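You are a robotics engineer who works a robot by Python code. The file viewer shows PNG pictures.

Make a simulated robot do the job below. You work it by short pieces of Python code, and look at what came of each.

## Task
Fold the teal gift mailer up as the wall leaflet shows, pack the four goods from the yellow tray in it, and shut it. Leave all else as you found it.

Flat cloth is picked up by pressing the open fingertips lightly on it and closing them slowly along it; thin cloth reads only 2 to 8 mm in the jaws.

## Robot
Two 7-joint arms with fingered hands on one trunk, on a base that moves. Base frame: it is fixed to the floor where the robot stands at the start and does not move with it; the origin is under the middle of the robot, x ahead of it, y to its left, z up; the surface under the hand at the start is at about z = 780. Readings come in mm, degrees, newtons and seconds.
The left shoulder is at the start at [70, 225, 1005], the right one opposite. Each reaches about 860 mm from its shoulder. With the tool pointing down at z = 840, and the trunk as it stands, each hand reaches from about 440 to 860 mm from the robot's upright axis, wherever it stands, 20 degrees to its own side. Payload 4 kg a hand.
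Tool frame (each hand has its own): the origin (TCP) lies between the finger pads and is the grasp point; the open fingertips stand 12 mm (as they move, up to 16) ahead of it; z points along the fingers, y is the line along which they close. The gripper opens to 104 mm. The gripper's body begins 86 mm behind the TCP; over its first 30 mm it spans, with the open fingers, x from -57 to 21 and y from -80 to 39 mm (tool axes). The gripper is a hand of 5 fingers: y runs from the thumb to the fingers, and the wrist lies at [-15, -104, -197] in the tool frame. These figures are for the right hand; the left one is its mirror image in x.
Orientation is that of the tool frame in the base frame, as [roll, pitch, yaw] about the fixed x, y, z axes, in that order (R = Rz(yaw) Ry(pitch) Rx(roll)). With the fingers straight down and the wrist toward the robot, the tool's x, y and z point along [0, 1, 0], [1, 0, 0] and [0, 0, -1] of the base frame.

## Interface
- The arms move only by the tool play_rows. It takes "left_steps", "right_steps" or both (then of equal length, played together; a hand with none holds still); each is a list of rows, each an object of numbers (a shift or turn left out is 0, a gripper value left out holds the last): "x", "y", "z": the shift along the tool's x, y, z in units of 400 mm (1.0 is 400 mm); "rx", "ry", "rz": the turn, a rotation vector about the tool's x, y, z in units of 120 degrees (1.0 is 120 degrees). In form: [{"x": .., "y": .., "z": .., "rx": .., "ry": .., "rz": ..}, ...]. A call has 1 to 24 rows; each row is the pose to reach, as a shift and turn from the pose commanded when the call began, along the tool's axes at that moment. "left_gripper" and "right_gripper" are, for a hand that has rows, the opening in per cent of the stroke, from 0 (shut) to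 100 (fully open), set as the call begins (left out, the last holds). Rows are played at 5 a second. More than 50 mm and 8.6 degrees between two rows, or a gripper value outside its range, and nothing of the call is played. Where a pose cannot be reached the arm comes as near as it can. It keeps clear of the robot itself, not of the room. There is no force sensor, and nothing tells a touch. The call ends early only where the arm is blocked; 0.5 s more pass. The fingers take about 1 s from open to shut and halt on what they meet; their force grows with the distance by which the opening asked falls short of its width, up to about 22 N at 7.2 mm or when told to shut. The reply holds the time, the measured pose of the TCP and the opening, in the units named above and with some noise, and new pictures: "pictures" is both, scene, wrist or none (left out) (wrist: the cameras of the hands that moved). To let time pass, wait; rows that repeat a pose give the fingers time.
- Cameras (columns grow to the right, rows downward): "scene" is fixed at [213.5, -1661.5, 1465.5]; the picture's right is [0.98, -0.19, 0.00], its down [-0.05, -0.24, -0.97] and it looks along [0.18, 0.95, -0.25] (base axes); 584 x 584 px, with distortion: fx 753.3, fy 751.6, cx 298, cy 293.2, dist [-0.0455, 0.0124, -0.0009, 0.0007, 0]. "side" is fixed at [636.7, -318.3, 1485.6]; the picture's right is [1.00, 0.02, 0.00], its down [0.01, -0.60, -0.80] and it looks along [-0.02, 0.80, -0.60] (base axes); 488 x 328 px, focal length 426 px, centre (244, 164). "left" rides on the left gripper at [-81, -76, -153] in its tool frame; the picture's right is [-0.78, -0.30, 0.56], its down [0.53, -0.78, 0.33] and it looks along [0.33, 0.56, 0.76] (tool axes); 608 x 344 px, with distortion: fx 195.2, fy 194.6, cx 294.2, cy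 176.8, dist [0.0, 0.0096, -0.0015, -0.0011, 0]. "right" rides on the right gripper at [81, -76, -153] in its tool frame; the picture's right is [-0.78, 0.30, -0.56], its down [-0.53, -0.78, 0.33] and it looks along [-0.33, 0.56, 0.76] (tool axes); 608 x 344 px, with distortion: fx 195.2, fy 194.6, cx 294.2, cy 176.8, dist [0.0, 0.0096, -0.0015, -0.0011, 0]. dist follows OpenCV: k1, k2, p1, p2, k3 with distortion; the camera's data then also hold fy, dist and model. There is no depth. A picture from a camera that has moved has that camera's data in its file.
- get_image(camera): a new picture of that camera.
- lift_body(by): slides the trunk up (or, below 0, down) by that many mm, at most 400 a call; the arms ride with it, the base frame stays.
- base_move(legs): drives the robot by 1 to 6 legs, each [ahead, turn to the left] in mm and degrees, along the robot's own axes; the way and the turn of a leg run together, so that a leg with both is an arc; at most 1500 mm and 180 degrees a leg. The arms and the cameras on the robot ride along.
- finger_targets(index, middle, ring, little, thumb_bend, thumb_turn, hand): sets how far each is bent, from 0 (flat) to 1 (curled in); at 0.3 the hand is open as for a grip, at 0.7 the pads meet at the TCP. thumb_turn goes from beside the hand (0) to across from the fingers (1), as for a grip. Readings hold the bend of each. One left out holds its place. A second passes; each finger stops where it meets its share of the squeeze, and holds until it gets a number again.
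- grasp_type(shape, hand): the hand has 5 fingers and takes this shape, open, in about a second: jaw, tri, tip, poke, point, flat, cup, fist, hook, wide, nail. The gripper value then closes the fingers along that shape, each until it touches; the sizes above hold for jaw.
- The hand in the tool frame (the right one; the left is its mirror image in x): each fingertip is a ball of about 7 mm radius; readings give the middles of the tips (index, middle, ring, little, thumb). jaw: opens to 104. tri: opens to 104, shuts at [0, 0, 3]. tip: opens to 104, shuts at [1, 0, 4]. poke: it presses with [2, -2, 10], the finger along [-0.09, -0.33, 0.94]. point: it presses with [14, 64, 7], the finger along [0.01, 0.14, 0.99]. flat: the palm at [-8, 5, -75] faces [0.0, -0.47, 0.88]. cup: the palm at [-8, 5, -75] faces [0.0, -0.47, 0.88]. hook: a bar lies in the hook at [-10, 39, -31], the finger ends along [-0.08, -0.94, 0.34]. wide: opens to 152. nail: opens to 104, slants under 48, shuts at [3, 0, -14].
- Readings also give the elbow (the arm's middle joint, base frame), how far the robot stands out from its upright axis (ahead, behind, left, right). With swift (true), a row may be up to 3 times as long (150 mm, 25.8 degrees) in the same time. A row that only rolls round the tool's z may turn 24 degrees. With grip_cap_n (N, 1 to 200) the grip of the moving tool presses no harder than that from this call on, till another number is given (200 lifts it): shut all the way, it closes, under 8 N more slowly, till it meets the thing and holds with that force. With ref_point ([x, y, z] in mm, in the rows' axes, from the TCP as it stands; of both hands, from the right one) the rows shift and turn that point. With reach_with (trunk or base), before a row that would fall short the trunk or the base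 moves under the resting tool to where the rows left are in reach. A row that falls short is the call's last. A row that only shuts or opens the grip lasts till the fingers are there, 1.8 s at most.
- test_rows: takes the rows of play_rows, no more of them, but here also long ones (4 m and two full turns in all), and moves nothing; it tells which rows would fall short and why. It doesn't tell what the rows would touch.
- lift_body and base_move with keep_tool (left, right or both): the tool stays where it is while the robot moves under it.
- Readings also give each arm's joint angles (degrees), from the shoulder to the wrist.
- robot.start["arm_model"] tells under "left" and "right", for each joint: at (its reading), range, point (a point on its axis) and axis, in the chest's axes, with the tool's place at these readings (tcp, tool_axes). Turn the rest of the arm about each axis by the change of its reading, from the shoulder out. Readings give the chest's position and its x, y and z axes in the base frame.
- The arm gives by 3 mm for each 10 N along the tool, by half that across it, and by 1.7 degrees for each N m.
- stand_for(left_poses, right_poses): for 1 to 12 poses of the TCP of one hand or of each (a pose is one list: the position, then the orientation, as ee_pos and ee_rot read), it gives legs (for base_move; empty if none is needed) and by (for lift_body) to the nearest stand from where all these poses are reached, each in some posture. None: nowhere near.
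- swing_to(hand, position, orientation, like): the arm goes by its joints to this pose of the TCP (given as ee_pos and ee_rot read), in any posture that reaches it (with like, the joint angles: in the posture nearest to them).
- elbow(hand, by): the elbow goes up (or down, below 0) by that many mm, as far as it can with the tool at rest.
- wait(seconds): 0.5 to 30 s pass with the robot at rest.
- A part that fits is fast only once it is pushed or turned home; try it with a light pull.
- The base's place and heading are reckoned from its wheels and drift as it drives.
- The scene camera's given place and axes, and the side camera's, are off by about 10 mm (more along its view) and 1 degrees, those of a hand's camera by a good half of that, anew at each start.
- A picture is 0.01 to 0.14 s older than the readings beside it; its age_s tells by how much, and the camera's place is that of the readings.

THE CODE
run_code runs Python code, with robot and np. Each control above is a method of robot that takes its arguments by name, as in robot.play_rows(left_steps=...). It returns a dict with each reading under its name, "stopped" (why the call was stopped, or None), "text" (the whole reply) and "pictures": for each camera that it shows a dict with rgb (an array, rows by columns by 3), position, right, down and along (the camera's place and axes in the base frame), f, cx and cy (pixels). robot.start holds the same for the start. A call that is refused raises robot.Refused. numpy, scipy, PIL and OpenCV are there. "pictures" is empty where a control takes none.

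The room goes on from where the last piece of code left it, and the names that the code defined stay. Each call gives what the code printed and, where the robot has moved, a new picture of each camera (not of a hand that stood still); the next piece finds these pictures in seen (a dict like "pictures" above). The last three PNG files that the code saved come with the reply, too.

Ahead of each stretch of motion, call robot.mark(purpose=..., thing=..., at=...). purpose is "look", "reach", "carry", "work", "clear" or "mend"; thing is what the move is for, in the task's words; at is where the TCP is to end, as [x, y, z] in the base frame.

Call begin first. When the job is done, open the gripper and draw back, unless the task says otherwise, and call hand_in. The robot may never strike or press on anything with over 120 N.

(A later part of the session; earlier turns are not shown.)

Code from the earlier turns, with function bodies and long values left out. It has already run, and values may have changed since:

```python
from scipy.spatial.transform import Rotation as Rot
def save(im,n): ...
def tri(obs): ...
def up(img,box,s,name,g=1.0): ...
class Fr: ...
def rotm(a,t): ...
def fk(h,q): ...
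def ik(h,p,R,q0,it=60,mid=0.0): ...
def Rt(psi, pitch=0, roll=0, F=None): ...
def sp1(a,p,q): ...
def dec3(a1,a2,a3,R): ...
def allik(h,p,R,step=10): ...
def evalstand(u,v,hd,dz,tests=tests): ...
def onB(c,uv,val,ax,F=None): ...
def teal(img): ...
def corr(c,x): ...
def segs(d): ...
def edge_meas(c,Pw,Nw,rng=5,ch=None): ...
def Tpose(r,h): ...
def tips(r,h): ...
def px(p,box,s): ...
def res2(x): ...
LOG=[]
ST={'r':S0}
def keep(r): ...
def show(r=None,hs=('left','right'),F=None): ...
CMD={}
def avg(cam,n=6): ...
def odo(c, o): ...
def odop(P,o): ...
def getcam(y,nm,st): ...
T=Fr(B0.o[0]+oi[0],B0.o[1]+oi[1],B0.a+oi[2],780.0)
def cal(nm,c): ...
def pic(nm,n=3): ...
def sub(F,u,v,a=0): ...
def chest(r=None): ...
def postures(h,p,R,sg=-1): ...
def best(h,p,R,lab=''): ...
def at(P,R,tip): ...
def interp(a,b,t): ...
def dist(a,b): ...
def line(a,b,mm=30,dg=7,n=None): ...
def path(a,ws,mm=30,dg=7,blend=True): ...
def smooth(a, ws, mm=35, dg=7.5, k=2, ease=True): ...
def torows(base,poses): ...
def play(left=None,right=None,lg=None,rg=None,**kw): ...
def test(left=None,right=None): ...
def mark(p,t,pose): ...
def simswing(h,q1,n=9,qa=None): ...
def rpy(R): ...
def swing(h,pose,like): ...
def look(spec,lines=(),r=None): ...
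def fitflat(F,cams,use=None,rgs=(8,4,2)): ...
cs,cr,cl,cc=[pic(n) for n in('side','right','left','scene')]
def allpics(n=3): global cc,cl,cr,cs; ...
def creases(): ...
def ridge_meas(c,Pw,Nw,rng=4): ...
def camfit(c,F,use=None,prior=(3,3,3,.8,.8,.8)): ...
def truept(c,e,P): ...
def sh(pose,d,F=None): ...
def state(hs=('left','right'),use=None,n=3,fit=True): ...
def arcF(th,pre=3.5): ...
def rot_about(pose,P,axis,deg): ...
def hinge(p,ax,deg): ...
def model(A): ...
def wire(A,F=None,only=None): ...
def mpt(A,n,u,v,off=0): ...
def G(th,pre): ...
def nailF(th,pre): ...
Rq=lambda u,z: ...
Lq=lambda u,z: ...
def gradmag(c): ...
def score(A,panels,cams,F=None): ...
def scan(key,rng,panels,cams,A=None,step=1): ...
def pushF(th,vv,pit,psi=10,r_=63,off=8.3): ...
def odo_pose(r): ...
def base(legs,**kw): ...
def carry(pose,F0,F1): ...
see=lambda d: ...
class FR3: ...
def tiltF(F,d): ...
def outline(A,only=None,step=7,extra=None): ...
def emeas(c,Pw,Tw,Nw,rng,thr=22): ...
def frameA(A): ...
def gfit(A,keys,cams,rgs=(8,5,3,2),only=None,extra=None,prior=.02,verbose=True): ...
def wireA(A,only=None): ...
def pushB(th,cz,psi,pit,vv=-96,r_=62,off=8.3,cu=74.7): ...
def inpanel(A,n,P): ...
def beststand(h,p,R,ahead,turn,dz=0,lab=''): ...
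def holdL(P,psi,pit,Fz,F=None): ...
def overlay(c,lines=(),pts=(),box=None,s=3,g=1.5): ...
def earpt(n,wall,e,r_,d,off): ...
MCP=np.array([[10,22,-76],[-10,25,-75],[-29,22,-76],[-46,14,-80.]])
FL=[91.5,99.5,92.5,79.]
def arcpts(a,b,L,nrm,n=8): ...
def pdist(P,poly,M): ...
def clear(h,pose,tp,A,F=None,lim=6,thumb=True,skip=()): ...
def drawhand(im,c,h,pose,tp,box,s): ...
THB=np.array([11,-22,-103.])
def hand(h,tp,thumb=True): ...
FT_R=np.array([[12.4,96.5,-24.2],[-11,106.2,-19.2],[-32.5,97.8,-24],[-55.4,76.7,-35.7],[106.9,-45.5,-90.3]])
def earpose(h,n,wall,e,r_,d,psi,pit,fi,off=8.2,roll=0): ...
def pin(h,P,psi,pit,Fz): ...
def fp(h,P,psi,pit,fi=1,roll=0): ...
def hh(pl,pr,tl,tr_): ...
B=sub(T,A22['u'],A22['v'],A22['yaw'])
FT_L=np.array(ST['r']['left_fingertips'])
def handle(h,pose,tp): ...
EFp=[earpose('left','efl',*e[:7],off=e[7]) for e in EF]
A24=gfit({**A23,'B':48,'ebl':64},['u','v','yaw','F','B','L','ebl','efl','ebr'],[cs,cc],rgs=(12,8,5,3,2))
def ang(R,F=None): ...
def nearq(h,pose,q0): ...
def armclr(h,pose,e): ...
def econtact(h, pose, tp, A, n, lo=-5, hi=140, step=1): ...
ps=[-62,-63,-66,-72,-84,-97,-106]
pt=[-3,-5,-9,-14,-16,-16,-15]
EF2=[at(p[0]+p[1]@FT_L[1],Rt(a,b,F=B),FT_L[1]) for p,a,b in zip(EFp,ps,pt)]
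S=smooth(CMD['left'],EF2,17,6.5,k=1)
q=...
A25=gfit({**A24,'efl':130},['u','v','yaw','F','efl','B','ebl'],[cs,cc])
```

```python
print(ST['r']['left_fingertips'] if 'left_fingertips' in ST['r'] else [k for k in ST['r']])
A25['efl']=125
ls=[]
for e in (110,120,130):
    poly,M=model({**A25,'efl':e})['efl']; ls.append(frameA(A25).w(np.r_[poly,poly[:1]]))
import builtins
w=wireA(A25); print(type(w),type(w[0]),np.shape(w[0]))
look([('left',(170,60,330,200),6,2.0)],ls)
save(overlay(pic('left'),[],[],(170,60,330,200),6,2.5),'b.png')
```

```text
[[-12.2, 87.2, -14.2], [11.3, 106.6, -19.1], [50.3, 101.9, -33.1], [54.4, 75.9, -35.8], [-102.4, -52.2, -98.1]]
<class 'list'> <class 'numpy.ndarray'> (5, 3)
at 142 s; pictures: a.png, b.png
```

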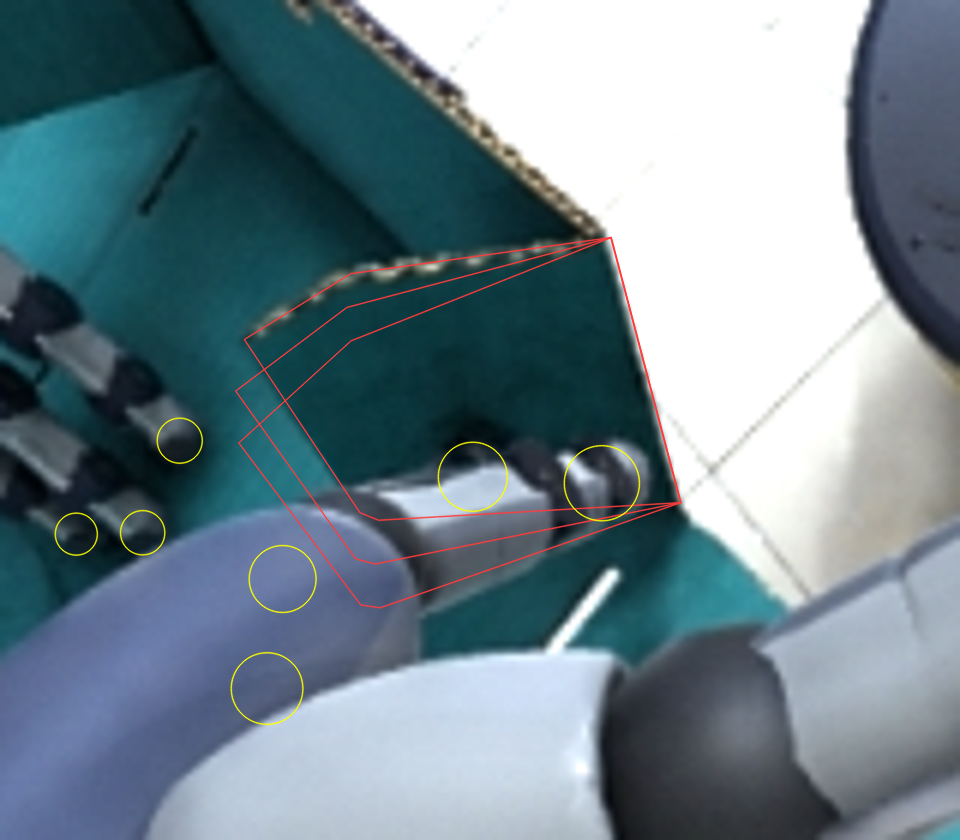

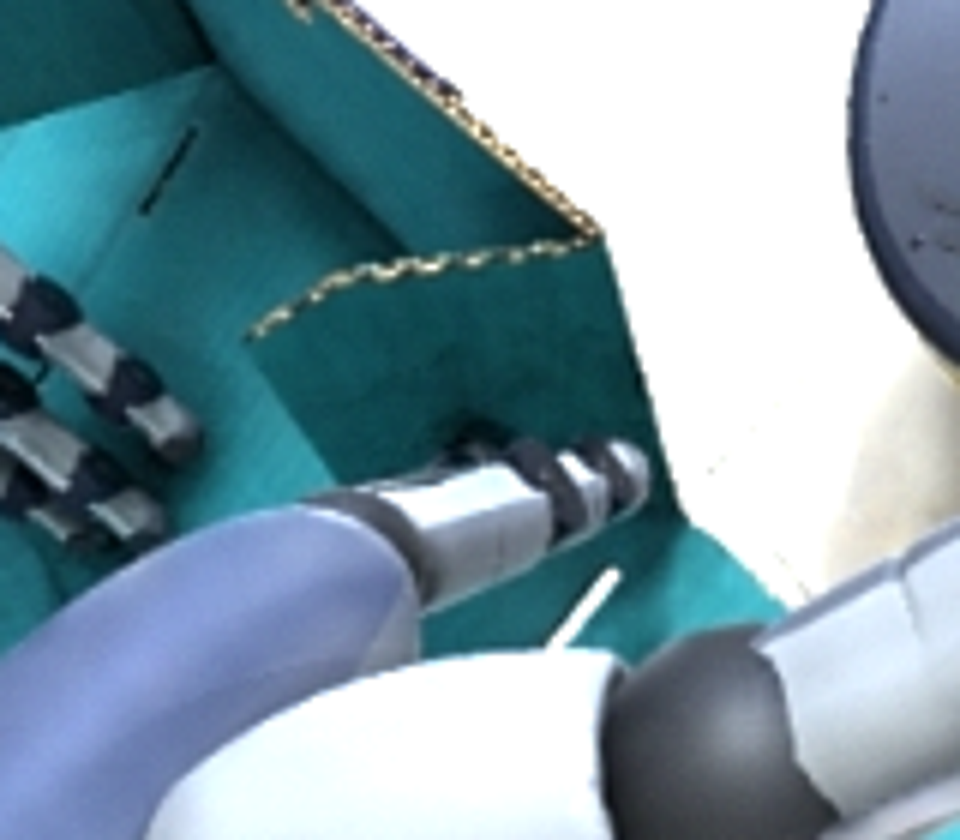

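```python
print([k for k in ST['r']])
print(FT_R,FT_L,MCP,FL,THB)
seenb=set()
for L_ in LOG:
    for h in('left','right'):
        k=(h,tuple(np.round(L_[h+'_bend'],1)))
        if k not in seenb:
            seenb.add(k); print(round(L_['time_s']),h,L_[h+'_bend'],L_[h+'_grip_width'],np.round(L_[h+'_fingertips']).astype(int).tolist())
print([l for l in ST['r']['text'].split('\n')][:40])
```

```text
['stopped', 'text', 'time_s', 'left_ee_pos', 'left_ee_rot', 'left_grip_width', 'left_shape', 'left_bend', 'left_fingertips', 'left_joint angles', 'left_elbow', 'right_ee_pos', 'right_ee_rot', 'right_grip_width', 'right_shape', 'right_bend', 'right_fingertips', 'right_joint angles', 'right_elbow', "left joints allow a turn about the tool's z of", 'trunk travel left (down, up)', 'robot x, y, heading', 'stands out', 'chest position', 'chest axes', 'pictures']
[[ 12.4  96.5 -24.2]
 [-11.  106.2 -19.2]
 [-32.5  97.8 -24. ]
 [-55.4  76.7 -35.7]
 [106.9 -45.5 -90.3]] [[ -12.2   87.2  -14.2]
 [  19.1  110.8  -27.2]
 [  48.9  100.3  -30.4]
 [  52.5   75.4  -36. ]
 [-102.7  -51.8  -97.3]] [[ 10.  22. -76.]
 [-10.  25. -75.]
 [-29.  22. -76.]
 [-46.  14. -80.]] [91.5, 99.5, 92.5, 79.0] [  11.  -22. -103.]
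2 left [0.3, 0.3, 0.3, 0.3, 0.3, 0.97] 103.5 [[-6, 58, 3], [11, 59, 4], [28, 60, 0], [43, 57, -20], [0, -59, 3]]
2 right [0.3, 0.3, 0.3, 0.3, 0.3, 0.97] 103.4 [[6, 59, 2], [-11, 59, 4], [-28, 59, 1], [-43, 57, -19], [0, -59, 2]]
8 right [0.31, 0.92, 0.91, 0.93, 0.33, 0.97] 97.6 [[0, 58, 2], [-9, -4, -45], [-25, -6, -49], [-37, -9, -56], [0, -59, 2]]
13 right [0.31, 0.93, 0.95, 0.96, 0.3, 0.97] 97.6 [[0, 58, 2], [-9, -4, -47], [-25, -9, -55], [-36, -9, -61], [0, -60, 2]]
19 left [0.52, 0.51, 0.52, 0.52, 0.51, 1.0] 48.3 [[-6, 31, 4], [11, 31, 4], [27, 31, 0], [42, 33, -12], [0, -31, 3]]
19 right [0.71, 0.94, 0.96, 0.97, 0.38, 1.0] 43.1 [[2, 23, -15], [-9, -4, -50], [-25, -7, -56], [-36, -8, -62], [0, -30, -10]]
20 right [0.64, 0.93, 0.95, 0.96, 0.43, 1.0] 40.6 [[2, 27, -13], [-9, -4, -47], [-25, -7, -54], [-36, -8, -61], [1, -27, -15]]
24 left [0.16, 0.17, 0.16, 0.01, 0.0, 1.0] 150.3 [[-6, 81, -13], [11, 80, -13], [28, 80, -12], [44, 76, -36], [1, -84, -15]]
26 left [0.14, 0.16, 0.13, 0.0, 0.0, 1.0] 151.8 [[-5, 82, -13], [11, 83, -13], [27, 84, -18], [46, 77, -38], [0, -83, -16]]
36 right [0.83, 0.93, 0.95, 0.96, 0.43, 1.0] 15.7 [[6, -2, -29], [-9, -4, -47], [-25, -7, -54], [-36, -8, -61], [2, -28, -15]]
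38 right [0.92, 0.93, 0.95, 0.96, 0.44, 1.0] 15.4 [[5, -15, -43], [-9, -4, -47], [-25, -7, -54], [-36, -8, -61], [2, -28, -15]]
56 left [0.15, 0.15, 0.13, 0.0, 0.0, 1.0] 151.8 [[-7, 82, -16], [11, 83, -14], [27, 84, -18], [46, 77, -38], [0, -83, -15]]
59 right [0.64, 0.93, 0.95, 0.96, 0.46, 1.0] 41.0 [[1, 27, -13], [-9, -4, -47], [-25, -7, -54], [-36, -8, -61], [4, -26, -16]]
71 left [0.47, 0.49, 0.47, 0.43, 0.37, 0.98] 71.8 [[-6, 36, 4], [11, 35, 3], [28, 37, 0], [44, 44, -14], [-1, -52, 2]]
74 left [0.71, 0.71, 0.71, 0.72, 0.69, 1.0] 0.0 [[-6, 3, 4], [11, 3, 4], [28, 3, 1], [43, 3, -12], [1, -10, 3]]
74 right [0.05, 0.04, 0.06, 0.17, 0.34, 0.25] 96.1 [[10, 92, -21], [-11, 101, -12], [-33, 91, -18], [-56, 66, -27], [48, 51, -46]]
76 right [0.0, 0.0, 0.0, 0.0, 0.71, 0.0] 0.1 [[12, 96, -24], [-11, 106, -19], [-32, 98, -24], [-55, 77, -36], [41, 56, -47]]
85 right [0.01, 0.0, 0.0, 0.0, 0.33, 0.07] 118.8 [[12, 96, -25], [-11, 106, -20], [-33, 97, -24], [-55, 77, -36], [100, 3, -66]]
87 right [0.01, 0.0, 0.0, 0.0, 0.0, 0.05] 168.1 [[12, 96, -25], [-11, 106, -20], [-33, 97, -24], [-55, 77, -36], [107, -46, -90]]
89 left [0.47, 0.46, 0.45, 0.44, 0.46, 0.99] 62.7 [[-6, 37, 3], [12, 40, 2], [26, 40, 0], [43, 42, -12], [0, -41, 3]]
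90 left [0.48, 0.46, 0.45, 0.44, 0.0, 1.0] 100.8 [[-4, 38, 2], [12, 39, 2], [26, 40, 0], [43, 42, -12], [6, -78, -8]]
91 left [0.48, 0.47, 0.45, 0.44, 0.0, 0.8] 108.8 [[-5, 36, 2], [12, 38, 2], [26, 40, 0], [43, 42, -12], [-26, -84, -14]]
93 left [0.49, 0.48, 0.45, 0.44, 0.0, 0.41] 128.3 [[-4, 36, 2], [12, 37, 2], [26, 40, 0], [43, 42, -12], [-79, -75, -48]]
94 left [0.44, 0.34, 0.13, 0.35, 0.0, 0.1] 148.2 [[-7, 44, -2], [12, 56, -1], [31, 84, -13], [45, 52, -17], [-101, -57, -87]]
96 left [0.15, 0.05, 0.06, 0.17, 0.0, 0.04] 169.9 [[-6, 82, -14], [6, 100, -16], [30, 90, -17], [49, 65, -26], [-103, -52, -98]]
98 left [0.07, 0.0, 0.06, 0.0, 0.0, 0.04] 172.7 [[-9, 89, -18], [14, 107, -21], [32, 91, -17], [53, 76, -37], [-103, -52, -98]]
107 left [0.06, 0.01, 0.03, 0.0, 0.0, 0.04] 174.1 [[-7, 91, -20], [14, 106, -20], [31, 95, -21], [52, 75, -36], [-103, -52, -98]]
123 left [0.05, 0.0, 0.0, 0.0, 0.0, 0.04] 170.4 [[-14, 90, -17], [11, 108, -22], [49, 100, -30], [52, 75, -36], [-102, -52, -98]]
['time_s: 142.1', 'left_ee_pos: [238.5, 550.5, 829.8]', 'left_ee_rot: [-165.3, 0.2, 3.0]', 'left_grip_width: 169.8', 'left_shape: fingers', 'left_bend: [0.08, 0.0, 0.0, 0.0, 0.0, 0.04]', 'left_fingertips: [[-12.2, 87.2, -14.2], [11.3, 106.6, -19.1], [50.3, 101.9, -33.1], [54.4, 75.9, -35.8], [-102.4, -52.2, -98.1]]', 'left_joint angles: [68.4, 54.7, -73.9, 95.0, 99.6, -85.0, -78.9]', 'left_elbow: [-56.9, 633.3, 1056.0]', 'right_ee_pos: [367.6, 248.6, 792.9]', 'right_ee_rot: [-163.3, 0.3, 180.0]', 'right_grip_width: 168.8', 'right_shape: fingers', 'right_bend: [0.0, 0.0, 0.0, 0.0, 0.0, 0.05]', 'right_fingertips: [[12.6, 97.4, -24.9], [-11.5, 111.7, -27.1], [-33.7, 98.1, -25.2], [-55.4, 76.7, -35.7], [106.9, -45.5, -90.3]]', 'right_joint angles: [72.5, 35.5, -89.8, 110.2, 67.3, -66.2, 16.2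]', 'right_elbow: [443.9, -96.4, 1043.9]', "left joints allow a turn about the tool's z of: [120.0, -160.0]", 'trunk travel left (down, up): [-621.0, 319.0]', 'robot x, y, heading: [-46.8, 82.3, 29.5]', 'stands out: [574.0, 270.0, 557.0, 463.0]', 'chest position: [-49.2, 82.1, 1125.0]', 'chest axes: [[0.8698, 0.4935, 0.0017], [-0.4935, 0.8698, 0.0004], [-0.0012, -0.0012, 1.0]]']
at 142 s; pictures: none, as the robot has not moved
```

```python
JL=np.array([[-6,59,3],[11,59,4],[28,60,0],[43,57,-19],[0,-60,2.]]); JR=JL*[-1,1,1]
print([ (L_['time_s'],L_['left_shape'],L_['right_shape']) for i,L_ in enumerate(LOG) if i==0 or (L_['left_shape'],L_['right_shape'])!=(LOG[i-1]['left_shape'],LOG[i-1]['right_shape'])])
def hingeB(pose,dB):   # turn a pose with the back wall by dB degrees (positive: up)
    Q=Rot.from_rotvec(B.R@np.array([0,-1.,0])*np.radians(dB)).as_matrix(); c=B.w([74.7,0,1.]); return (c+Q@(pose[0]-c),Q@pose[1])
for psi in(75,90):
    fin=at(B.w([38,-125,82.5]),Rt(psi,35,F=B),np.array([-29.5,32,-69]))
    for d in(0,-25,-49): 
        p=hingeB(fin,d); best('right',*p,lab=f'{psi} {d}')
for psi in(-10,-25):
    best('left',*at(B.w([15,30,9]),Rt(psi,-20,F=B),JL[1]),lab=f'pin {psi}')
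for psi,pit,P in((-45,45,(0,195,112)),(-60,50,(0,150,112)),(-80,50,(0,76,112)),(-90,25,(0,60,70)),(-90,0,(0,98,32))):
    p=at(B.w(P),Rt(psi,pit,F=B),np.array([11,35,4.])); q=best('left',*p,lab=f'roll {psi} {pit}')
```

```text
[(2.1, 'jaw', 'jaw'), (7.8, 'jaw', 'nail'), (23.8, 'wide', 'nail'), (35.6, 'wide', 'fingers'), (50.0, 'wide', 'nail'), (74.5, 'wide', 'flat'), (84.6, 'wide', 'fingers'), (89.7, 'fingers', 'fingers')]
75 0 right 15 mg 36 q [ 42  51 -74 108 110 -10 -56] elb [-215. -571.  185.] wrist [-118. -285.  109.]
75 -25 right 16 mg 43 q [ 41  47 -61 101 109 -33 -32] elb [-210. -550.  170.] wrist [ -64. -277.  141.]
75 -49 right 15 mg 55 q [ 35  34 -40  87 105 -60 -15] elb [-216. -494.  125.] wrist [  -4. -268.  146.]
90 0 right 16 mg 45 q [ 28  42 -48  99 113 -43 -71] elb [-245. -545.  129.] wrist [ -70. -288.  109.]
90 -25 right 15 mg 50 q [ 31  35 -39  89 114 -60 -49] elb [-234. -507.  114.] wrist [ -20. -281.  121.]
90 -49 right 14 mg 41 q [ 34  27 -33  75 115 -74 -32] elb [-221. -460.  106.] wrist [  28. -274.  111.]
pin -10 left 13 mg 29 q [ 72  39 -86 115  60 -79  57] elb [-397.  303.  265.] wrist [-212.   53.  254.]
pin -25 left 12 mg 31 q [ 63  40 -74 113  61 -82  34] elb [-417.  303.  229.] wrist [-207.   75.  254.]
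roll -45 45 left 19 mg 41 q [  1  29  19 103 102 -70 -64] elb [-612.  205.   60.] wrist [-357.  355.  156.]
roll -60 50 left 12 mg 41 q [  7  35   5  93 118 -74 -76] elb [-590.  239.   81.] wrist [-307.  357.  135.]
roll -80 50 left 11 mg 32 q [ 23  35 -14  84 124 -83 -80] elb [-523.  256.  101.] wrist [-222.  323.  135.]
roll -90 25 left 13 mg 39 q [ 46  47 -50  85 122 -76 -80] elb [-482.  316.  191.] wrist [-173.  284.  193.]
roll -90 0 left 12 mg 46 q [ 68  52 -78  91 111 -69 -69] elb [-464.  339.  266.] wrist [-168.  250.  233.]
at 142 s; pictures: none, as the robot has not moved
```

```python
FT_L=np.array(ST['r']['left_fingertips']); A25.update(efl=65,F=63.)
Bf=frameA(A25); print(B.l(Bf.w([0,0,0])), A25['yaw'])
B=Bf
def Spt(sg,S,r_,off,u): 
    s=np.radians(S); return np.array([u,sg*(113+r_*np.cos(s)+off*np.sin(s)),1+r_*np.sin(s)-off*np.cos(s)])
pre=[fp('left',P,a,b) for P,a,b in(((-62,140,42),-85,-12),((-85,170,34),-60,0),((-112,182,6),-40,20),((-98,179,-14),-30,33),((-45,172,-12),-28,35))]
arc=[]
for S_,u,a,b in((15,-36,-30,35),(30,-32,-35,35),(45,-28,-44,30),(60,-24,-56,20),(75,-20,-68,10),(90,-16,-78,4),(108,-16,-84,0)):
    arc.append((S_,fp('left',Spt(1,S_,60,8,u),a,b)))
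for p in pre: print('pre',clear('left',p,FT_L,A25,lim=10),handle('left',p,FT_L))
for S_,p in arc:
    print(S_,econtact('left',p,FT_L,A25,'Sl'),clear('left',p,FT_L,{**A25,'Sl':S_,'efl':max(65,S_+10),'ebl':max(71,S_)},lim=10),handle('left',p,FT_L))
SA=smooth(CMD['left'],pre,28,7.5,k=1)
SB=smooth(pre[-1],[p for _,p in arc],16,6.5,k=1)
q=np.array(ST['r']['left_joint angles'])
for p in SA+SB:
    m,q,e=nearq('left',p,q); print(round(m),q.round(),T.l(e).round(),armclr('left',p,e),B.l(p[0]+p[1]@FT_L[1]).round(),clear('left',p,FT_L,A25,lim=5) if any(p is s for s in SA) else '')
```

```text
[0.75870324 0.40810455 0.        ] 7.9632261537324736
pre ['efl:r8 2'] (62, 104)
pre [] (26, 75)
pre [] (127, 94)
pre [] (216, 130)
pre ['Sl:m5 0', 'Tl:m5 2', 'Il:r7 -4'] (215, 138)
15 (np.int64(16), 'm6', array([-58., 185.,  -8.])) ['Sl:m6 -1', 'Tl:m5 -1', 'Il:m5 0'] (190, 127)
30 (np.int64(30), 'm8', array([-32., 173.,  -7.])) ['Sl:m8 -0', 'Tl:m6 3', 'Il:m5 6'] (167, 108)
45 (np.int64(45), 'm8', array([-28., 173.,  -7.])) ['Sl:m8 0', 'Tl:m7 6', 'Il:m6 9'] (121, 81)
60 (np.int64(60), 'm8', array([-24., 173.,  -7.])) ['efl:m8 8', 'Sl:m8 -0', 'Tl:m7 7'] (60, 59)
75 (np.int64(75), 'm8', array([-20., 173.,  -7.])) ['Sl:m8 0', 'Tl:m7 8'] (20, 59)
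90 (np.int64(90), 'm8', array([-16., 173.,  -7.])) ['Sl:m8 0'] (38, 71)
108 (np.int64(108), 'm8', array([-16., 173.,  -7.])) ['Sl:m8 0'] (73, 95)
34 [ 71.  58. -78.  97. 101. -81. -76.] [-493.  354.  286.] (34, 54) [-59. 100.  41.] ['efl:m4 -3']
37 [ 70.  63. -78.  99. 102. -78. -73.] [-519.  361.  291.] (32, 47) [-60. 115.  41.] ['efl:m6 -8']
41 [ 68.  67. -78. 101. 104. -74. -69.] [-545.  365.  296.] (29, 43) [-62. 132.  42.] ['efl:m8 -1']
40 [ 65.  72. -76. 104. 105. -70. -66.] [-573.  368.  299.] (25, 40) [-65. 143.  41.] ['efl:r8 4']
37 [ 58.  77. -71. 107. 106. -64. -64.] [-602.  367.  301.] (20, 41) [-70. 149.  39.] []
35 [ 44.  81. -60. 109. 108. -58. -63.] [-631.  364.  303.] (16, 44) [-76. 157.  37.] []
32 [ 14.  84. -33. 112. 109. -52. -62.] [-659.  359.  305.] (15, 49) [-82. 166.  34.] []
30 [-27.  84.   3. 114. 112. -45. -64.] [-683.  352.  305.] (22, 56) [-88. 171.  29.] []
28 [-38.  73.  14. 115. 109. -44. -65.] [-719.  329.  264.] (46, 71) [-94. 173.  23.] []
25 [-41.  63.  17. 115. 107. -44. -68.] [-750.  298.  226.] (75, 77) [-101.  176.   16.] []
24 [-42.  54.  19. 114. 107. -44. -72.] [-774.  260.  192.] (110, 85) [-108.  180.    8.] []
25 [-41.  44.  18. 112. 107. -44. -77.] [-784.  221.  158.] (148, 97) [-107.  181.    0.] []
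28 [-38.  36.  17. 109. 108. -44. -84.] [-783.  181.  125.] (186, 112) [-100.  180.   -8.] []
33 [-33.  28.  17. 107. 106. -46. -86.] [-766.  145.   92.] (209, 124) [-83. 177. -13.] ['Il:r8 -2']
37 [-29.  28.  14. 105. 104. -43. -84.] [-749.  150.   83.] (210, 129) [-58. 174. -12.] ['Sl:m6 2', 'Tl:m6 5', 'Il:r7 -4']
39 [-27.  28.  12. 104. 103. -42. -83.] [-740.  152.   78.] (210, 131) [-45. 172. -12.] ['Sl:m5 0', 'Tl:m5 2', 'Il:r7 -4']
39 [-26.  28.  13. 105. 102. -44. -82.] [-736.  156.   77.] (201, 126) [-42. 172.  -4.] 
39 [-24.  29.  14. 105. 101. -47. -79.] [-728.  164.   76.] (182, 116) [-36. 171.  10.] 
39 [-21.  30.  15. 105. 100. -52. -77.] [-715.  176.   75.] (159, 101) [-32. 169.  23.] 
40 [-17.  32.  15. 104.  98. -60. -74.] [-696.  191.   75.] (131, 83) [-29. 164.  33.] 
41 [-12.  34.  15. 103.  95. -68. -71.] [-676.  206.   76.] (104, 70) [-27. 159.  40.] 
40 [ -7.  35.  14. 102.  92. -75. -68.] [-654.  220.   77.] (79, 60) [-25. 154.  45.] 
33 [ -1.  36.  12. 101.  89. -82. -67.] [-631.  232.   80.] (56, 53) [-24. 149.  49.] 
27 [  4.  36.  10. 100.  87. -88. -66.] [-605.  242.   84.] (36, 51) [-22. 144.  52.] 
21 [ 10.  36.   7.  98.  84. -94. -66.] [-579.  249.   89.] (21, 51) [-20. 138.  55.] 
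15 [  17.   36.    3.   96.   82. -100.  -67.] [-551.  254.   95.] (15, 55) [-19. 131.  58.] 
10 [  22.   34.   -0.   94.   79. -105.  -69.] [-524.  255.  101.] (27, 63) [-17. 123.  60.] 
5 [  27.   32.   -3.   93.   76. -110.  -70.] [-498.  251.  105.] (46, 78) [-16. 109.  61.] 
3 [  29.   31.   -5.   92.   74. -112.  -71.] [-486.  248.  106.] (57, 88) [-16. 102.  61.]
at 142 s; pictures: none, as the robot has not moved
```

```python
pre=[fp('left',P,a,b) for P,a,b in(((-62,138,42),-78,-18),((-85,165,36),-52,-8),((-114,180,4),-38,18),((-100,178,-20),-30,33),((-48,172,-18),-28,35))]
SA=smooth(CMD['left'],pre,30,8,k=1)
q=np.array(ST['r']['left_joint angles']); out=[]
for p in SA:
    m,q,e=nearq('left',p,q); out.append((armclr('left',p,e),clear('left',p,FT_L,A25,lim=3)))
print(len(SA),out)
if min(o[0][0] for o in out)>22:
    mark('reach','left side wall of the mailer',SA[-1])
    r=play(left=SA); show(); FT_L=np.array(r['left_fingertips'])
    allpics(); A26=gfit(A25,['u','v','yaw','F','efl','B','ebl','Sl'],[cs,cc])
    look([('side',(0,90,280,328),3.5,1.6),('left',None,1.5,1.3),('scene',(110,260,340,410),4,1.6)],wireA(A26))
```

```text
16 [((35, 55), ['efl:i7 -4']), ((37, 49), ['efl:m4 -7']), ((40, 44), ['efl:m7 -8']), ((42, 41), ['efl:r8 1']), ((44, 40), []), ((45, 42), []), ((47, 47), []), ((48, 48), []), ((48, 49), []), ((63, 51), []), ((103, 98), []), ((142, 103), []), ((183, 114), []), ((214, 125), []), ((215, 129), ['Il:r7 2']), ((215, 131), ['Il:r7 2'])]
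t 147.6 stopped None
left tcp [-119.   200.3  -93.4] lag [1.7 2.5 1.4] rot [-0.1  0.  -0. ] grip 169.8 bend [0.08, 0.0, 0.0, 0.0, 0.0, 0.04] 
   tips [[-68.8, 159.9, -31.7], [-46.7, 173.8, -17.0], [-38.4, 214.6, -7.9], [-56.6, 228.9, -20.6], [-254.5, 156.6, -42.8]] 
   q [-26.8, 25.4, 13.9, 103.4, 101.9, -44.9, -83.6] elb [-575.  207.   72.]
right tcp [ -13.7 -127.8   13.3] lag [5.2 4.6 4.4] rot [ 3.1 -1.4 -0.4] grip 168.1 bend [0.0, 0.0, 0.0, 0.0, 0.0, 0.05] 
   tips [[7.3, -30.8, 8.0], [34.5, -22.9, 7.2], [51.1, -43.0, 9.4], [65.9, -66.5, 25.7], [-121.0, -109.6, 112.3]] 
   q [72.6, 35.5, -89.8, 110.2, 67.4, -66.2, 16.2] elb [ -55. -478.  264.]
u=-137.3±0.2 v=15.4±0.4 yaw=7.9±0.1 F=56.0±0.4 efl=72.3±1.2 B=40.7±0.1 ebl=71.1±1.5 Sl=0.3±0.2 n [198, 141] med 0.18
at 148 s; pictures: scene, left, side, a.png, b.png, c.png
```

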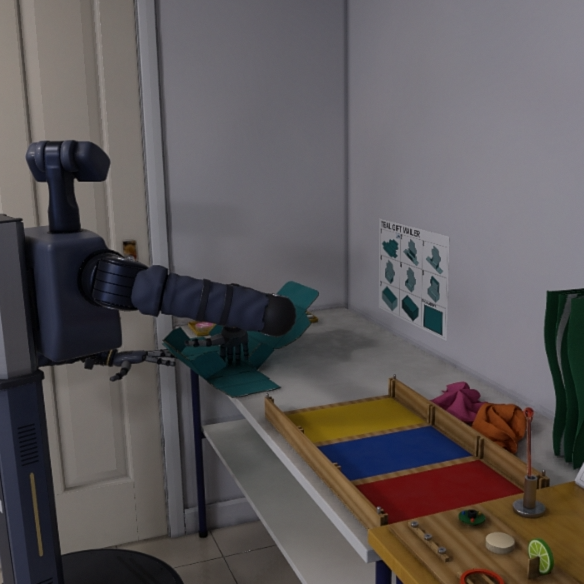

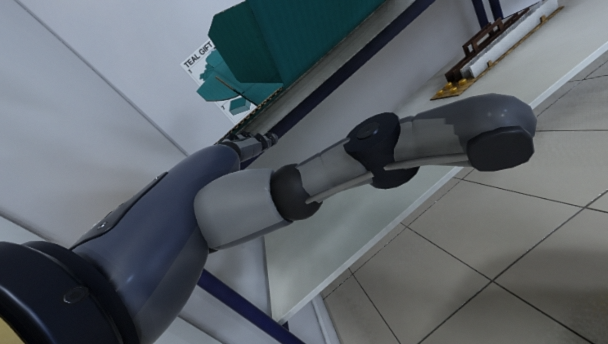

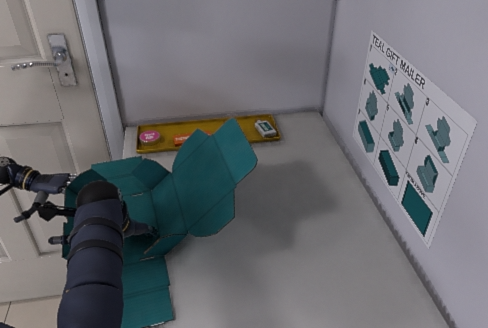

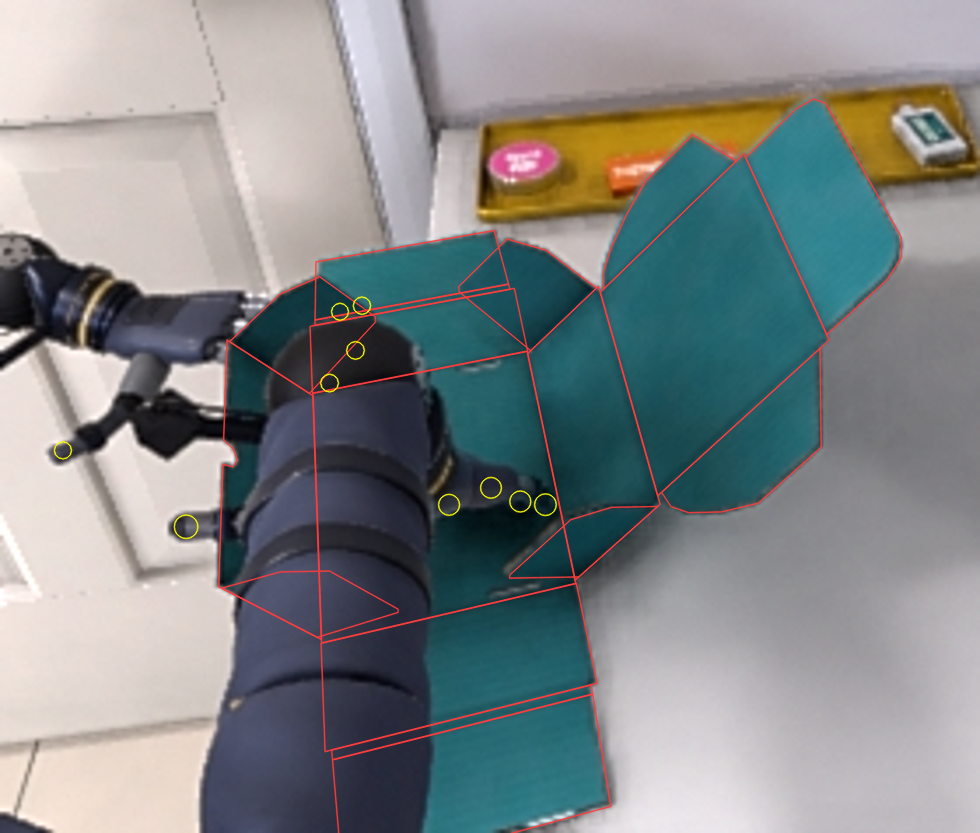

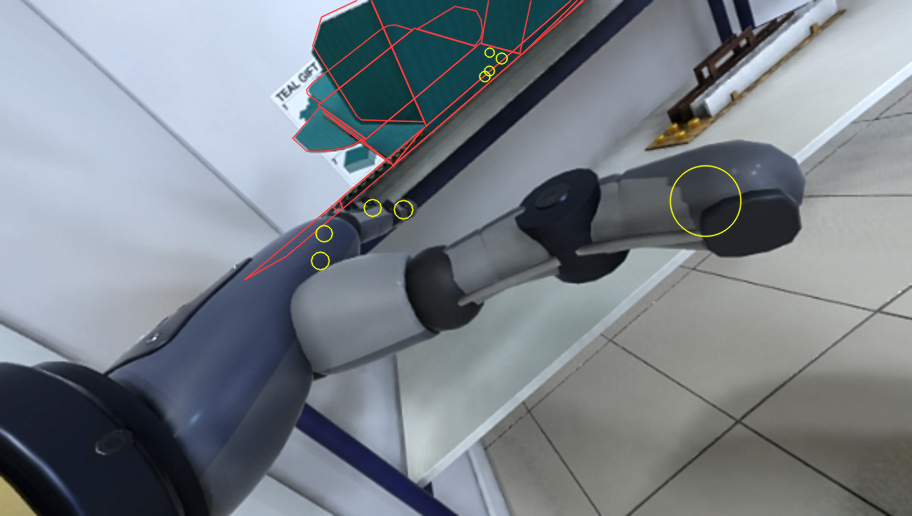

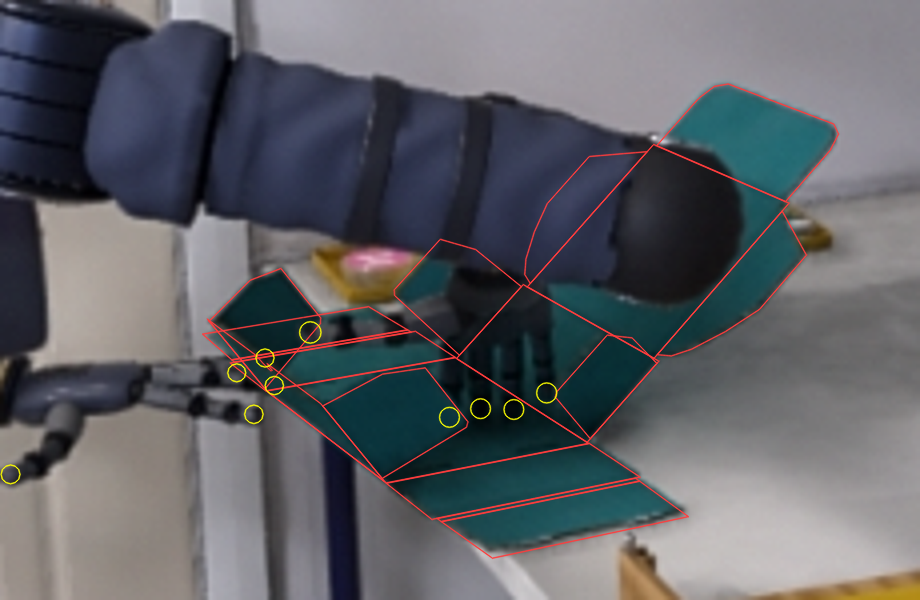

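```python
arc=[]
for S_,u,a,b in((15,-36,-30,35),(30,-32,-35,33),(45,-28,-42,27),(60,-24,-50,17),(75,-20,-62,6),(90,-16,-73,0),(110,-14,-80,-3)):
    arc.append((S_,fp('left',Spt(1,S_,60,8,u),a,b)))
for S_,p in arc:
    print(S_,econtact('left',p,FT_L,A26,'Sl'),clear('left',p,FT_L,{**A26,'Sl':S_,'efl':max(72,S_+10),'ebl':max(71,S_)},lim=5),handle('left',p,FT_L))
SB=smooth(CMD['left'],[p for _,p in arc],16,6.5,k=1)
q=np.array(ST['r']['left_joint angles']); out=[]
for p in SB:
    m,q,e=nearq('left',p,q); out.append((round(m),)+armclr('left',p,e))
print(out); test(left=SB)
```

```text
15 (np.int64(16), 'm6', array([-57., 186.,  -8.])) ['Sl:m6 -1', 'Tl:m5 -1', 'Il:m5 -0'] (189, 126)
30 (np.int64(30), 'm8', array([-32., 173.,  -7.])) ['Sl:m8 -0', 'Tl:m6 2', 'Il:m5 4'] (158, 108)
45 (np.int64(45), 'm8', array([-28., 173.,  -7.])) ['Sl:m8 0'] (112, 90)
60 (np.int64(60), 'm8', array([-24., 173.,  -7.])) ['Sl:m8 -0'] (62, 81)
75 (np.int64(75), 'm8', array([-20., 173.,  -7.])) ['Sl:m8 0'] (31, 80)
90 (np.int64(90), 'm8', array([-16., 173.,  -7.])) ['Sl:m8 -0'] (45, 89)
110 (np.int64(110), 'm8', array([-14., 173.,  -7.])) ['Sl:m8 -0'] (80, 110)
[(39, 207, 128), (39, 191, 121), (38, 170, 111), (37, 145, 98), (37, 116, 87), (36, 89, 79), (36, 66, 75), (31, 47, 73), (25, 34, 72), (18, 27, 73), (13, 27, 76), (8, 40, 83), (5, 57, 96), (3, 66, 103)]
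every row is in reach
left fingertips at the last pose, as now bent (base frame): [[266.0, 472.0, 836.0], [296.0, 467.0, 840.0], [329.0, 489.0, 854.0], [320.0, 513.0, 859.0], [122.0, 546.0, 928.0]]
at 148 s; pictures: scene, side
```

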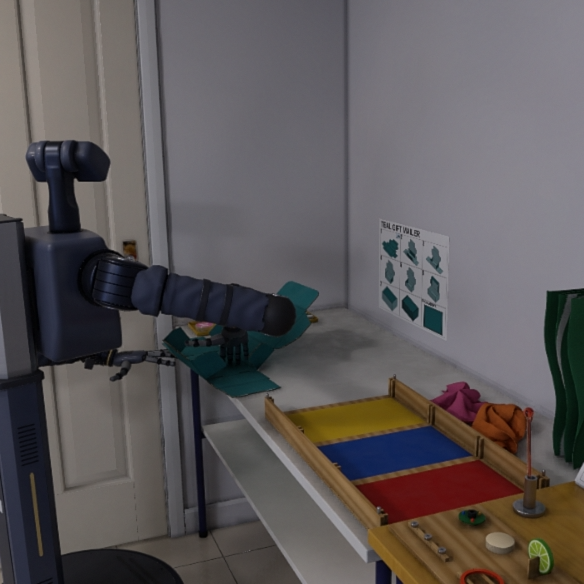

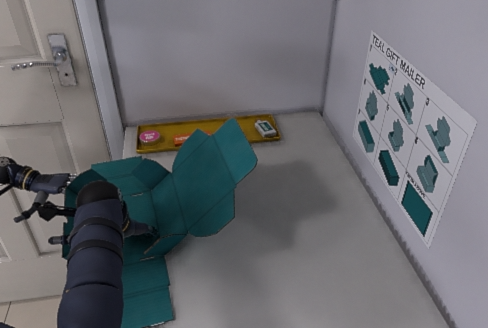

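```python
arc[-1]=(113,fp('left',Spt(1,113,60,8,-14),-80,-3))
SB=smooth(CMD['left'],[p for _,p in arc],16,6.5,k=1)
mark('work','left side wall of the mailer',SB[-1])
r=play(left=SB); show(); FT_L=np.array(r['left_fingertips'])
allpics(); A27=gfit({**A26,'Sl':108,'efl':120,'ebl':110},['u','v','yaw','F','B','Sl','Tl'],[cs,cc])
look([('side',(0,90,280,328),3.5,1.6),('left',None,1.5,1.3),('scene',(110,260,340,410),4,1.6)],wireA(A27))
```

```text
t 150.9 stopped None
left tcp [-42.3 204.3  47.9] lag [0.6 3.7 1.8] rot [-0.3 -0.2  0.2] grip 169.9 bend [0.08, 0.04, 0.0, 0.0, 0.0, 0.03] 
   tips [[-38.9, 115.8, 57.9], [-16.6, 107.4, 55.5], [28.8, 110.8, 79.4], [24.8, 137.6, 80.3], [-152.1, 233.4, 146.7]] 
   q [33.9, 48.0, -25.6, 96.7, 88.0, -92.1, -61.8] elb [-342.  349.  169.]
right tcp [ -13.9 -126.7   12.8] lag [5.  5.7 3.9] rot [ 3.2 -1.5 -0.4] grip 168.4 bend [0.0, 0.0, 0.0, 0.0, 0.0, 0.05] 
   tips [[7.3, -29.3, 8.6], [34.2, -21.9, 6.9], [50.5, -42.1, 7.9], [65.6, -65.5, 25.5], [-121.5, -108.6, 111.6]] 
   q [72.4, 35.5, -89.9, 110.1, 67.2, -66.0, 16.2] elb [ -56. -477.  260.]
u=-137.5±0.2 v=15.2±0.4 yaw=8.1±0.1 F=52.6±0.6 B=40.8±0.1 Sl=94.2±3.2 Tl=24.7±5.4 n [162, 114] med 0.16
at 151 s; pictures: scene, left, side, a.png, b.png, c.png
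```

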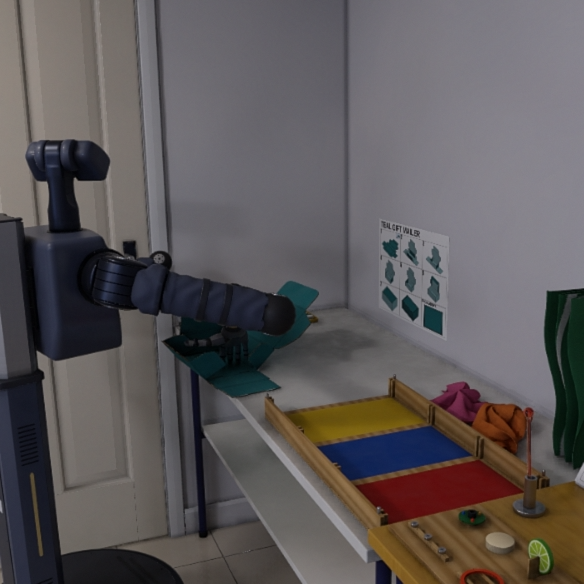

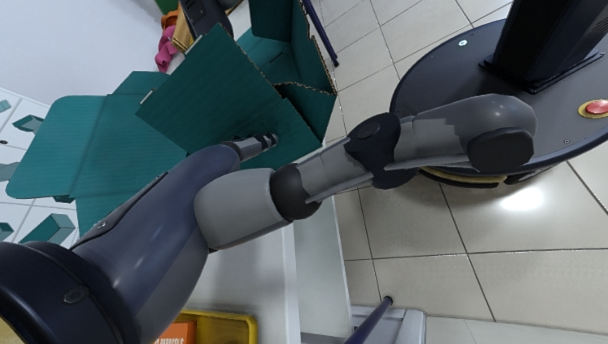

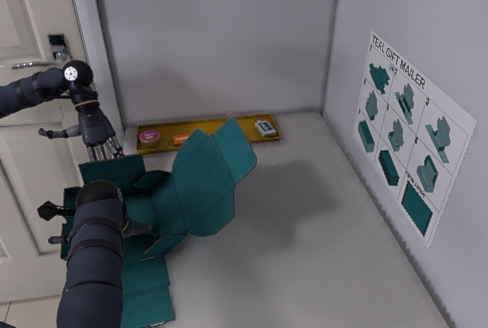

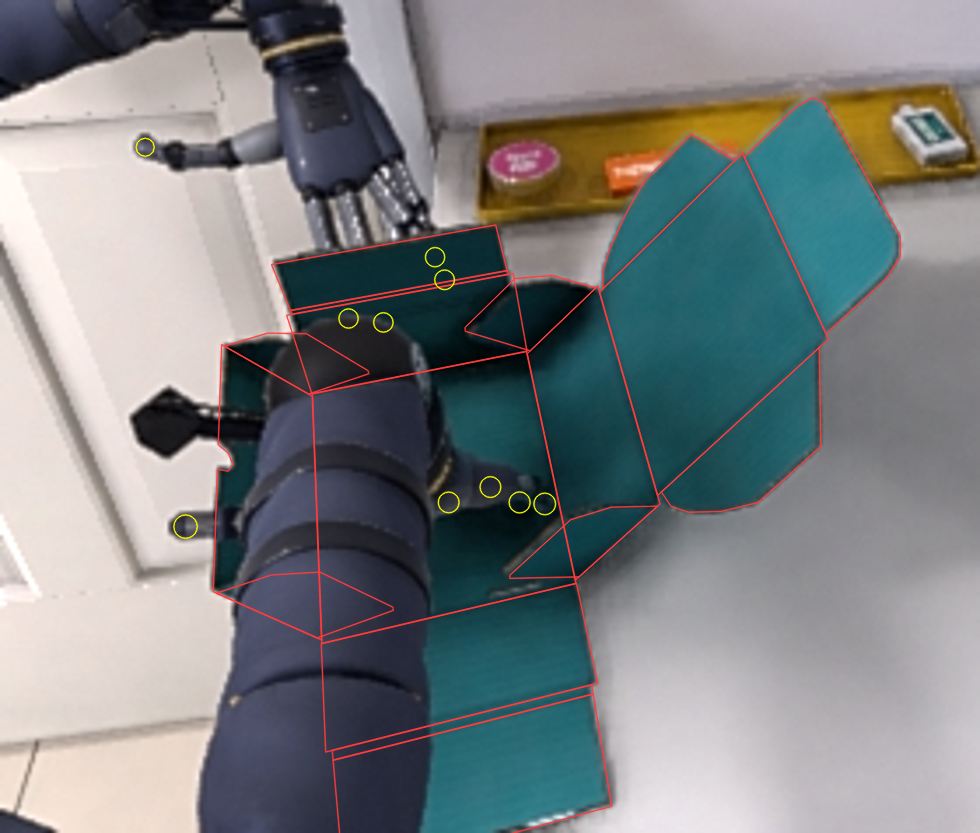

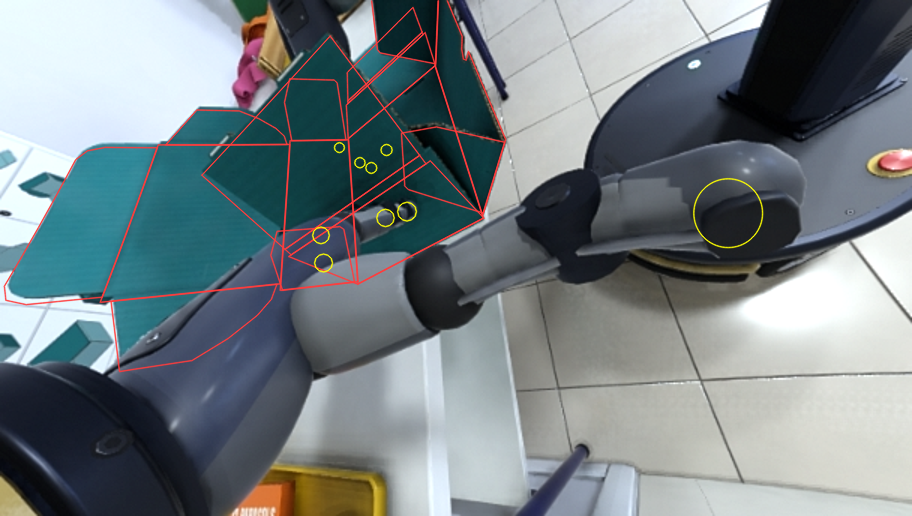

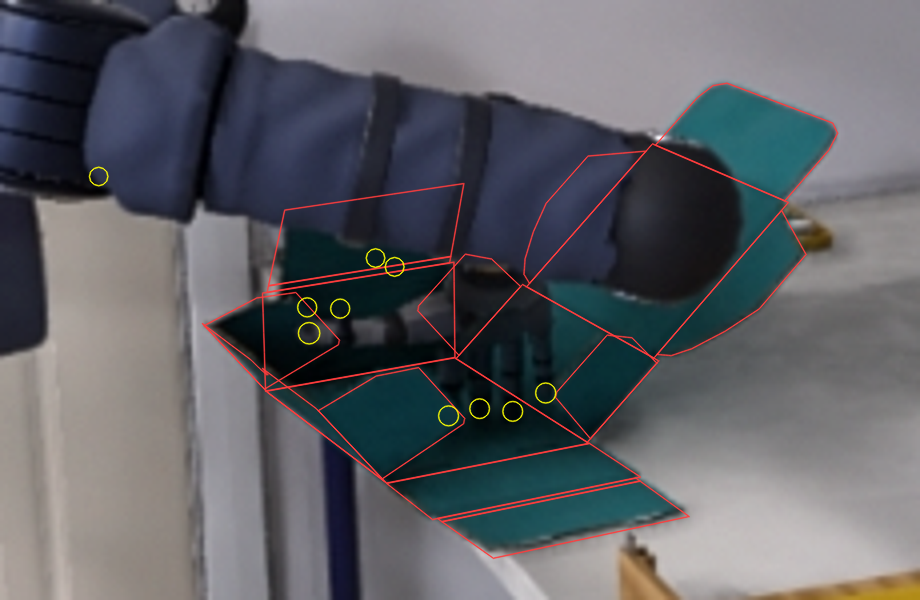

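```python
def jawtips(w,h='left'):
    # opening w (mm) -> tips
    W=[0,48,63,104,152]
    tb=np.array([[[-6,7,4],[11,7,4],[27,8,0],[42,10,-12],[0,-8,3]],[[-6,31,4],[11,31,4],[27,31,0],[42,33,-12],[0,-31,3]],[[-6,38,3],[11,39,3],[27,39,0],[43,41,-13],[0,-39,3]],JL,[[-6,82,-13],[11,82,-13],[28,82,-15],[45,77,-37],[0,-84,-15]]],float)
    t=np.array([[np.interp(w,W,tb[:,i,j]) for j in range(3)] for i in range(5)])
    return t if h=='left' else t*[-1,1,1]
A27.update(Sl=53,Tl=0,efl=80,ebl=75); B=frameA(A27)
for w in(104,118,130):
  for pit in(-10,-16,-22):
    tp=jawtips(w); res=None
    for u in np.arange(-10,60,1.):
        p=at(B.w([u,42,9]),Rt(-15,pit,F=B),tp[1]); P,R,N=hand('left',tp); Q=B.l(P@p[1].T+p[0]); ti=[i for i,n in enumerate(N) if n[0]=='t']
        poly,M=model({'F':88})['F']; d=pdist(Q[ti],poly,M)-R[ti]-1
        if d.min()<0: res=(u,N[ti[d.argmin()]],Q[ti[d.argmin()]].round(),Q[ti[-1]].round(),B.l(tp[:4]@p[1].T+p[0])[:,2].round()); break
    print(w,pit,res,clear('left',p,tp,{**A27,'F':88,'efl':90},lim=8),round(hh(p,CMD['right'],tp,FT_R)))
```

```text
104 -10 (np.float64(20.0), 't6', array([-88.,  54.,  78.]), array([-96.,  62.,  32.]), array([10.,  9., 13., 32.])) ['floor:m8 0', 'F:t6 1', 'table:m8 2'] 49
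104 -16 (np.float64(17.0), 't7', array([-88.,  55.,  79.]), array([-96.,  61.,  44.]), array([10.,  9., 13., 32.])) ['floor:m8 0', 'F:t7 0', 'table:m8 2'] 48
104 -22 (np.float64(16.0), 't8', array([-86.,  55.,  79.]), array([-93.,  60.,  55.]), array([10.,  9., 12., 31.])) ['floor:m8 0', 'F:t8 0', 'table:m8 2'] 48
118 -10 (np.float64(33.0), 't6', array([-87.,  57.,  80.]), array([-96.,  65.,  34.]), array([10.,  9., 12., 32.])) ['floor:m8 0', 'F:t6 1', 'table:m8 2'] 49
118 -16 (np.float64(30.0), 't7', array([-87.,  58.,  82.]), array([-96.,  64.,  48.]), array([10.,  9., 12., 32.])) ['floor:m8 0', 'F:t7 1', 'table:m8 2'] 49
118 -22 (np.float64(31.0), 't9', array([-87.,  61.,  73.]), array([-90.,  63.,  61.]), array([10.,  9., 12., 32.])) ['floor:m8 0', 'F:t9 1', 'table:m8 2'] 49
130 -10 (np.float64(43.0), 't6', array([-86.,  60.,  81.]), array([-97.,  68.,  36.]), array([ 9.,  9., 12., 33.])) ['floor:m8 0', 'F:t6 1', 'table:m8 2'] 51
130 -16 (np.float64(43.0), 't7', array([-84.,  60.,  85.]), array([-93.,  67.,  51.]), array([ 9.,  9., 12., 33.])) ['floor:m8 0', 'F:t7 1', 'table:m8 2'] 51
130 -22 (np.float64(41.0), 't9', array([-87.,  63.,  77.]), array([-90.,  66.,  65.]), array([ 9.,  9., 12., 32.])) ['floor:m8 0', 'F:t9 1', 'table:m8 2'] 50
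at 151 s; pictures: none, as the robot has not moved
```

```python
TP=jawtips(112)
def jp(P,psi,pit,tp=None,roll=0,fi=1): return at(B.w(P),Rt(psi,pit,roll,F=B),(TP if tp is None else tp)[fi])
Wp=[jp(*a) for a in(((-68,168,52),-64,-4),((-118,160,92),-52,-4),((-70,88,112),-34,0),((-26,52,82),-20,8),((-8,46,62),-16,6),((14,43,34),-15,-6),((25,42,9),-15,-18))]
def pinL(P,psi,pit,Fz,tp):
    act=at(B.w(P),Rt(psi,pit,F=B),tp[1]); return (act[0]+[0,0,-0.3*Fz],Rt(psi,pit-1.7*Fz*0.095,F=B))
SL=smooth(CMD['left'],Wp[:5],30,8,k=1); SM=smooth(Wp[4],Wp[5:],14,6,k=1)
q=np.array(ST['r']['left_joint angles'])
for p in SL+SM:
    o=nearq('left',p,q)
    if o is None: print('none'); continue
    m,q,e=o; ec=econtact('left',p,TP,A27,'F',50,100)
    print(round(m),q.round().astype(int),T.l(e).round(),armclr('left',p,e),B.l(p[0]+p[1]@TP[1]).round(),clear('left',p,TP,{**A27,'F':max(52.6,ec[0] if ec else 0)},lim=8),ec and ec[:2],round(hh(p,CMD['right'],TP,FT_R)))
test(left=SL+SM)
```

```text
27 [ 31  52 -26 101  89 -88 -57] [-545.  324.  179.] (46, 84) [-32. 147.  44.] ['Sl:m8 -7', 'Tl:l8 -3', 'Il:l0 -4'] None 175
29 [ 22  56 -18 109  88 -86 -50] [-583.  326.  178.] (46, 82) [-53. 159.  49.] ['Sl:i8 -6', 'Tl:r7 -7', 'Il:l7 -7'] None 192
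28 [ 12  58  -8 116  87 -84 -43] [-617.  324.  179.] (51, 84) [-75. 166.  58.] ['Sl:m8 -0', 'Tl:m7 -3', 'Il:l7 -8'] None 207
21 [  4  59   2 123  86 -84 -36] [-641.  320.  179.] (66, 88) [-95. 163.  74.] ['Il:l8 -5'] None 217
14 [ -3  59  10 130  85 -85 -27] [-660.  315.  179.] (86, 93) [-112.  156.   90.] [] None 222
9 [  1  57   5 135  79 -84 -16] [-648.  313.  171.] (105, 95) [-101.  134.   99.] [] None 200
6 [  7  55  -2 138  73 -84  -5] [-626.  312.  162.] (117, 96) [-86. 112. 105.] [] None 176
3 [ 13  52  -9 141  64 -84   6] [-602.  308.  152.] (126, 100) [-71.  91. 109.] [] None 153
2 [ 14  49 -16 142  53 -83  14] [-590.  297.  138.] (139, 111) [-53.  75. 101.] [] None 127
2 [ 14  46 -23 142  41 -80  21] [-583.  284.  122.] (156, 124) [-36.  61.  89.] [] None 103
4 [ 16  42 -31 140  31 -81  27] [-566.  270.  108.] (170, 138) [-18.  50.  73.] [] None 81
7 [ 18  39 -34 137  28 -82  30] [-554.  263.  103.] (174, 145) [-8. 46. 62.] ['F:t10 7'] None 71
9 [ 21  38 -35 135  29 -85  30] [-539.  261.  104.] (170, 147) [-3. 45. 56.] ['F:t9 2'] (np.int64(51), 't9') 67
13 [ 25  36 -38 131  32 -89  30] [-515.  257.  105.] (165, 151) [ 6. 44. 45.] ['F:t9 0'] (np.int64(60), 't9') 61
18 [ 29  33 -39 126  35 -93  29] [-492.  252.  108.] (162, 156) [13. 43. 34.] ['F:t8 0'] (np.int64(68), 't8') 57
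19 [ 32  31 -41 122  37 -96  29] [-473.  246.  111.] (160, 162) [19. 43. 24.] ['F:t8 0'] (np.int64(76), 't8') 53
15 [  35   29  -42  117   39 -100   28] [-455.  239.  114.] (160, 169) [23. 42. 14.] ['floor:m8 5', 'F:t8 0', 'table:m8 7'] (np.int64(83), 't8') 51
14 [  36   28  -42  114   40 -101   27] [-446.  235.  116.] (161, 173) [25. 42.  9.] ['floor:m8 0', 'F:t7 1', 'table:m8 2'] (np.int64(88), 't7') 49
every row is in reach
left fingertips at the last pose, as now bent (base frame): [[380.0, 401.0, 796.0], [391.0, 423.0, 791.0], [398.0, 469.0, 812.0], [372.0, 468.0, 820.0], [281.0, 304.0, 918.0]]
at 151 s; pictures: scene, side
```

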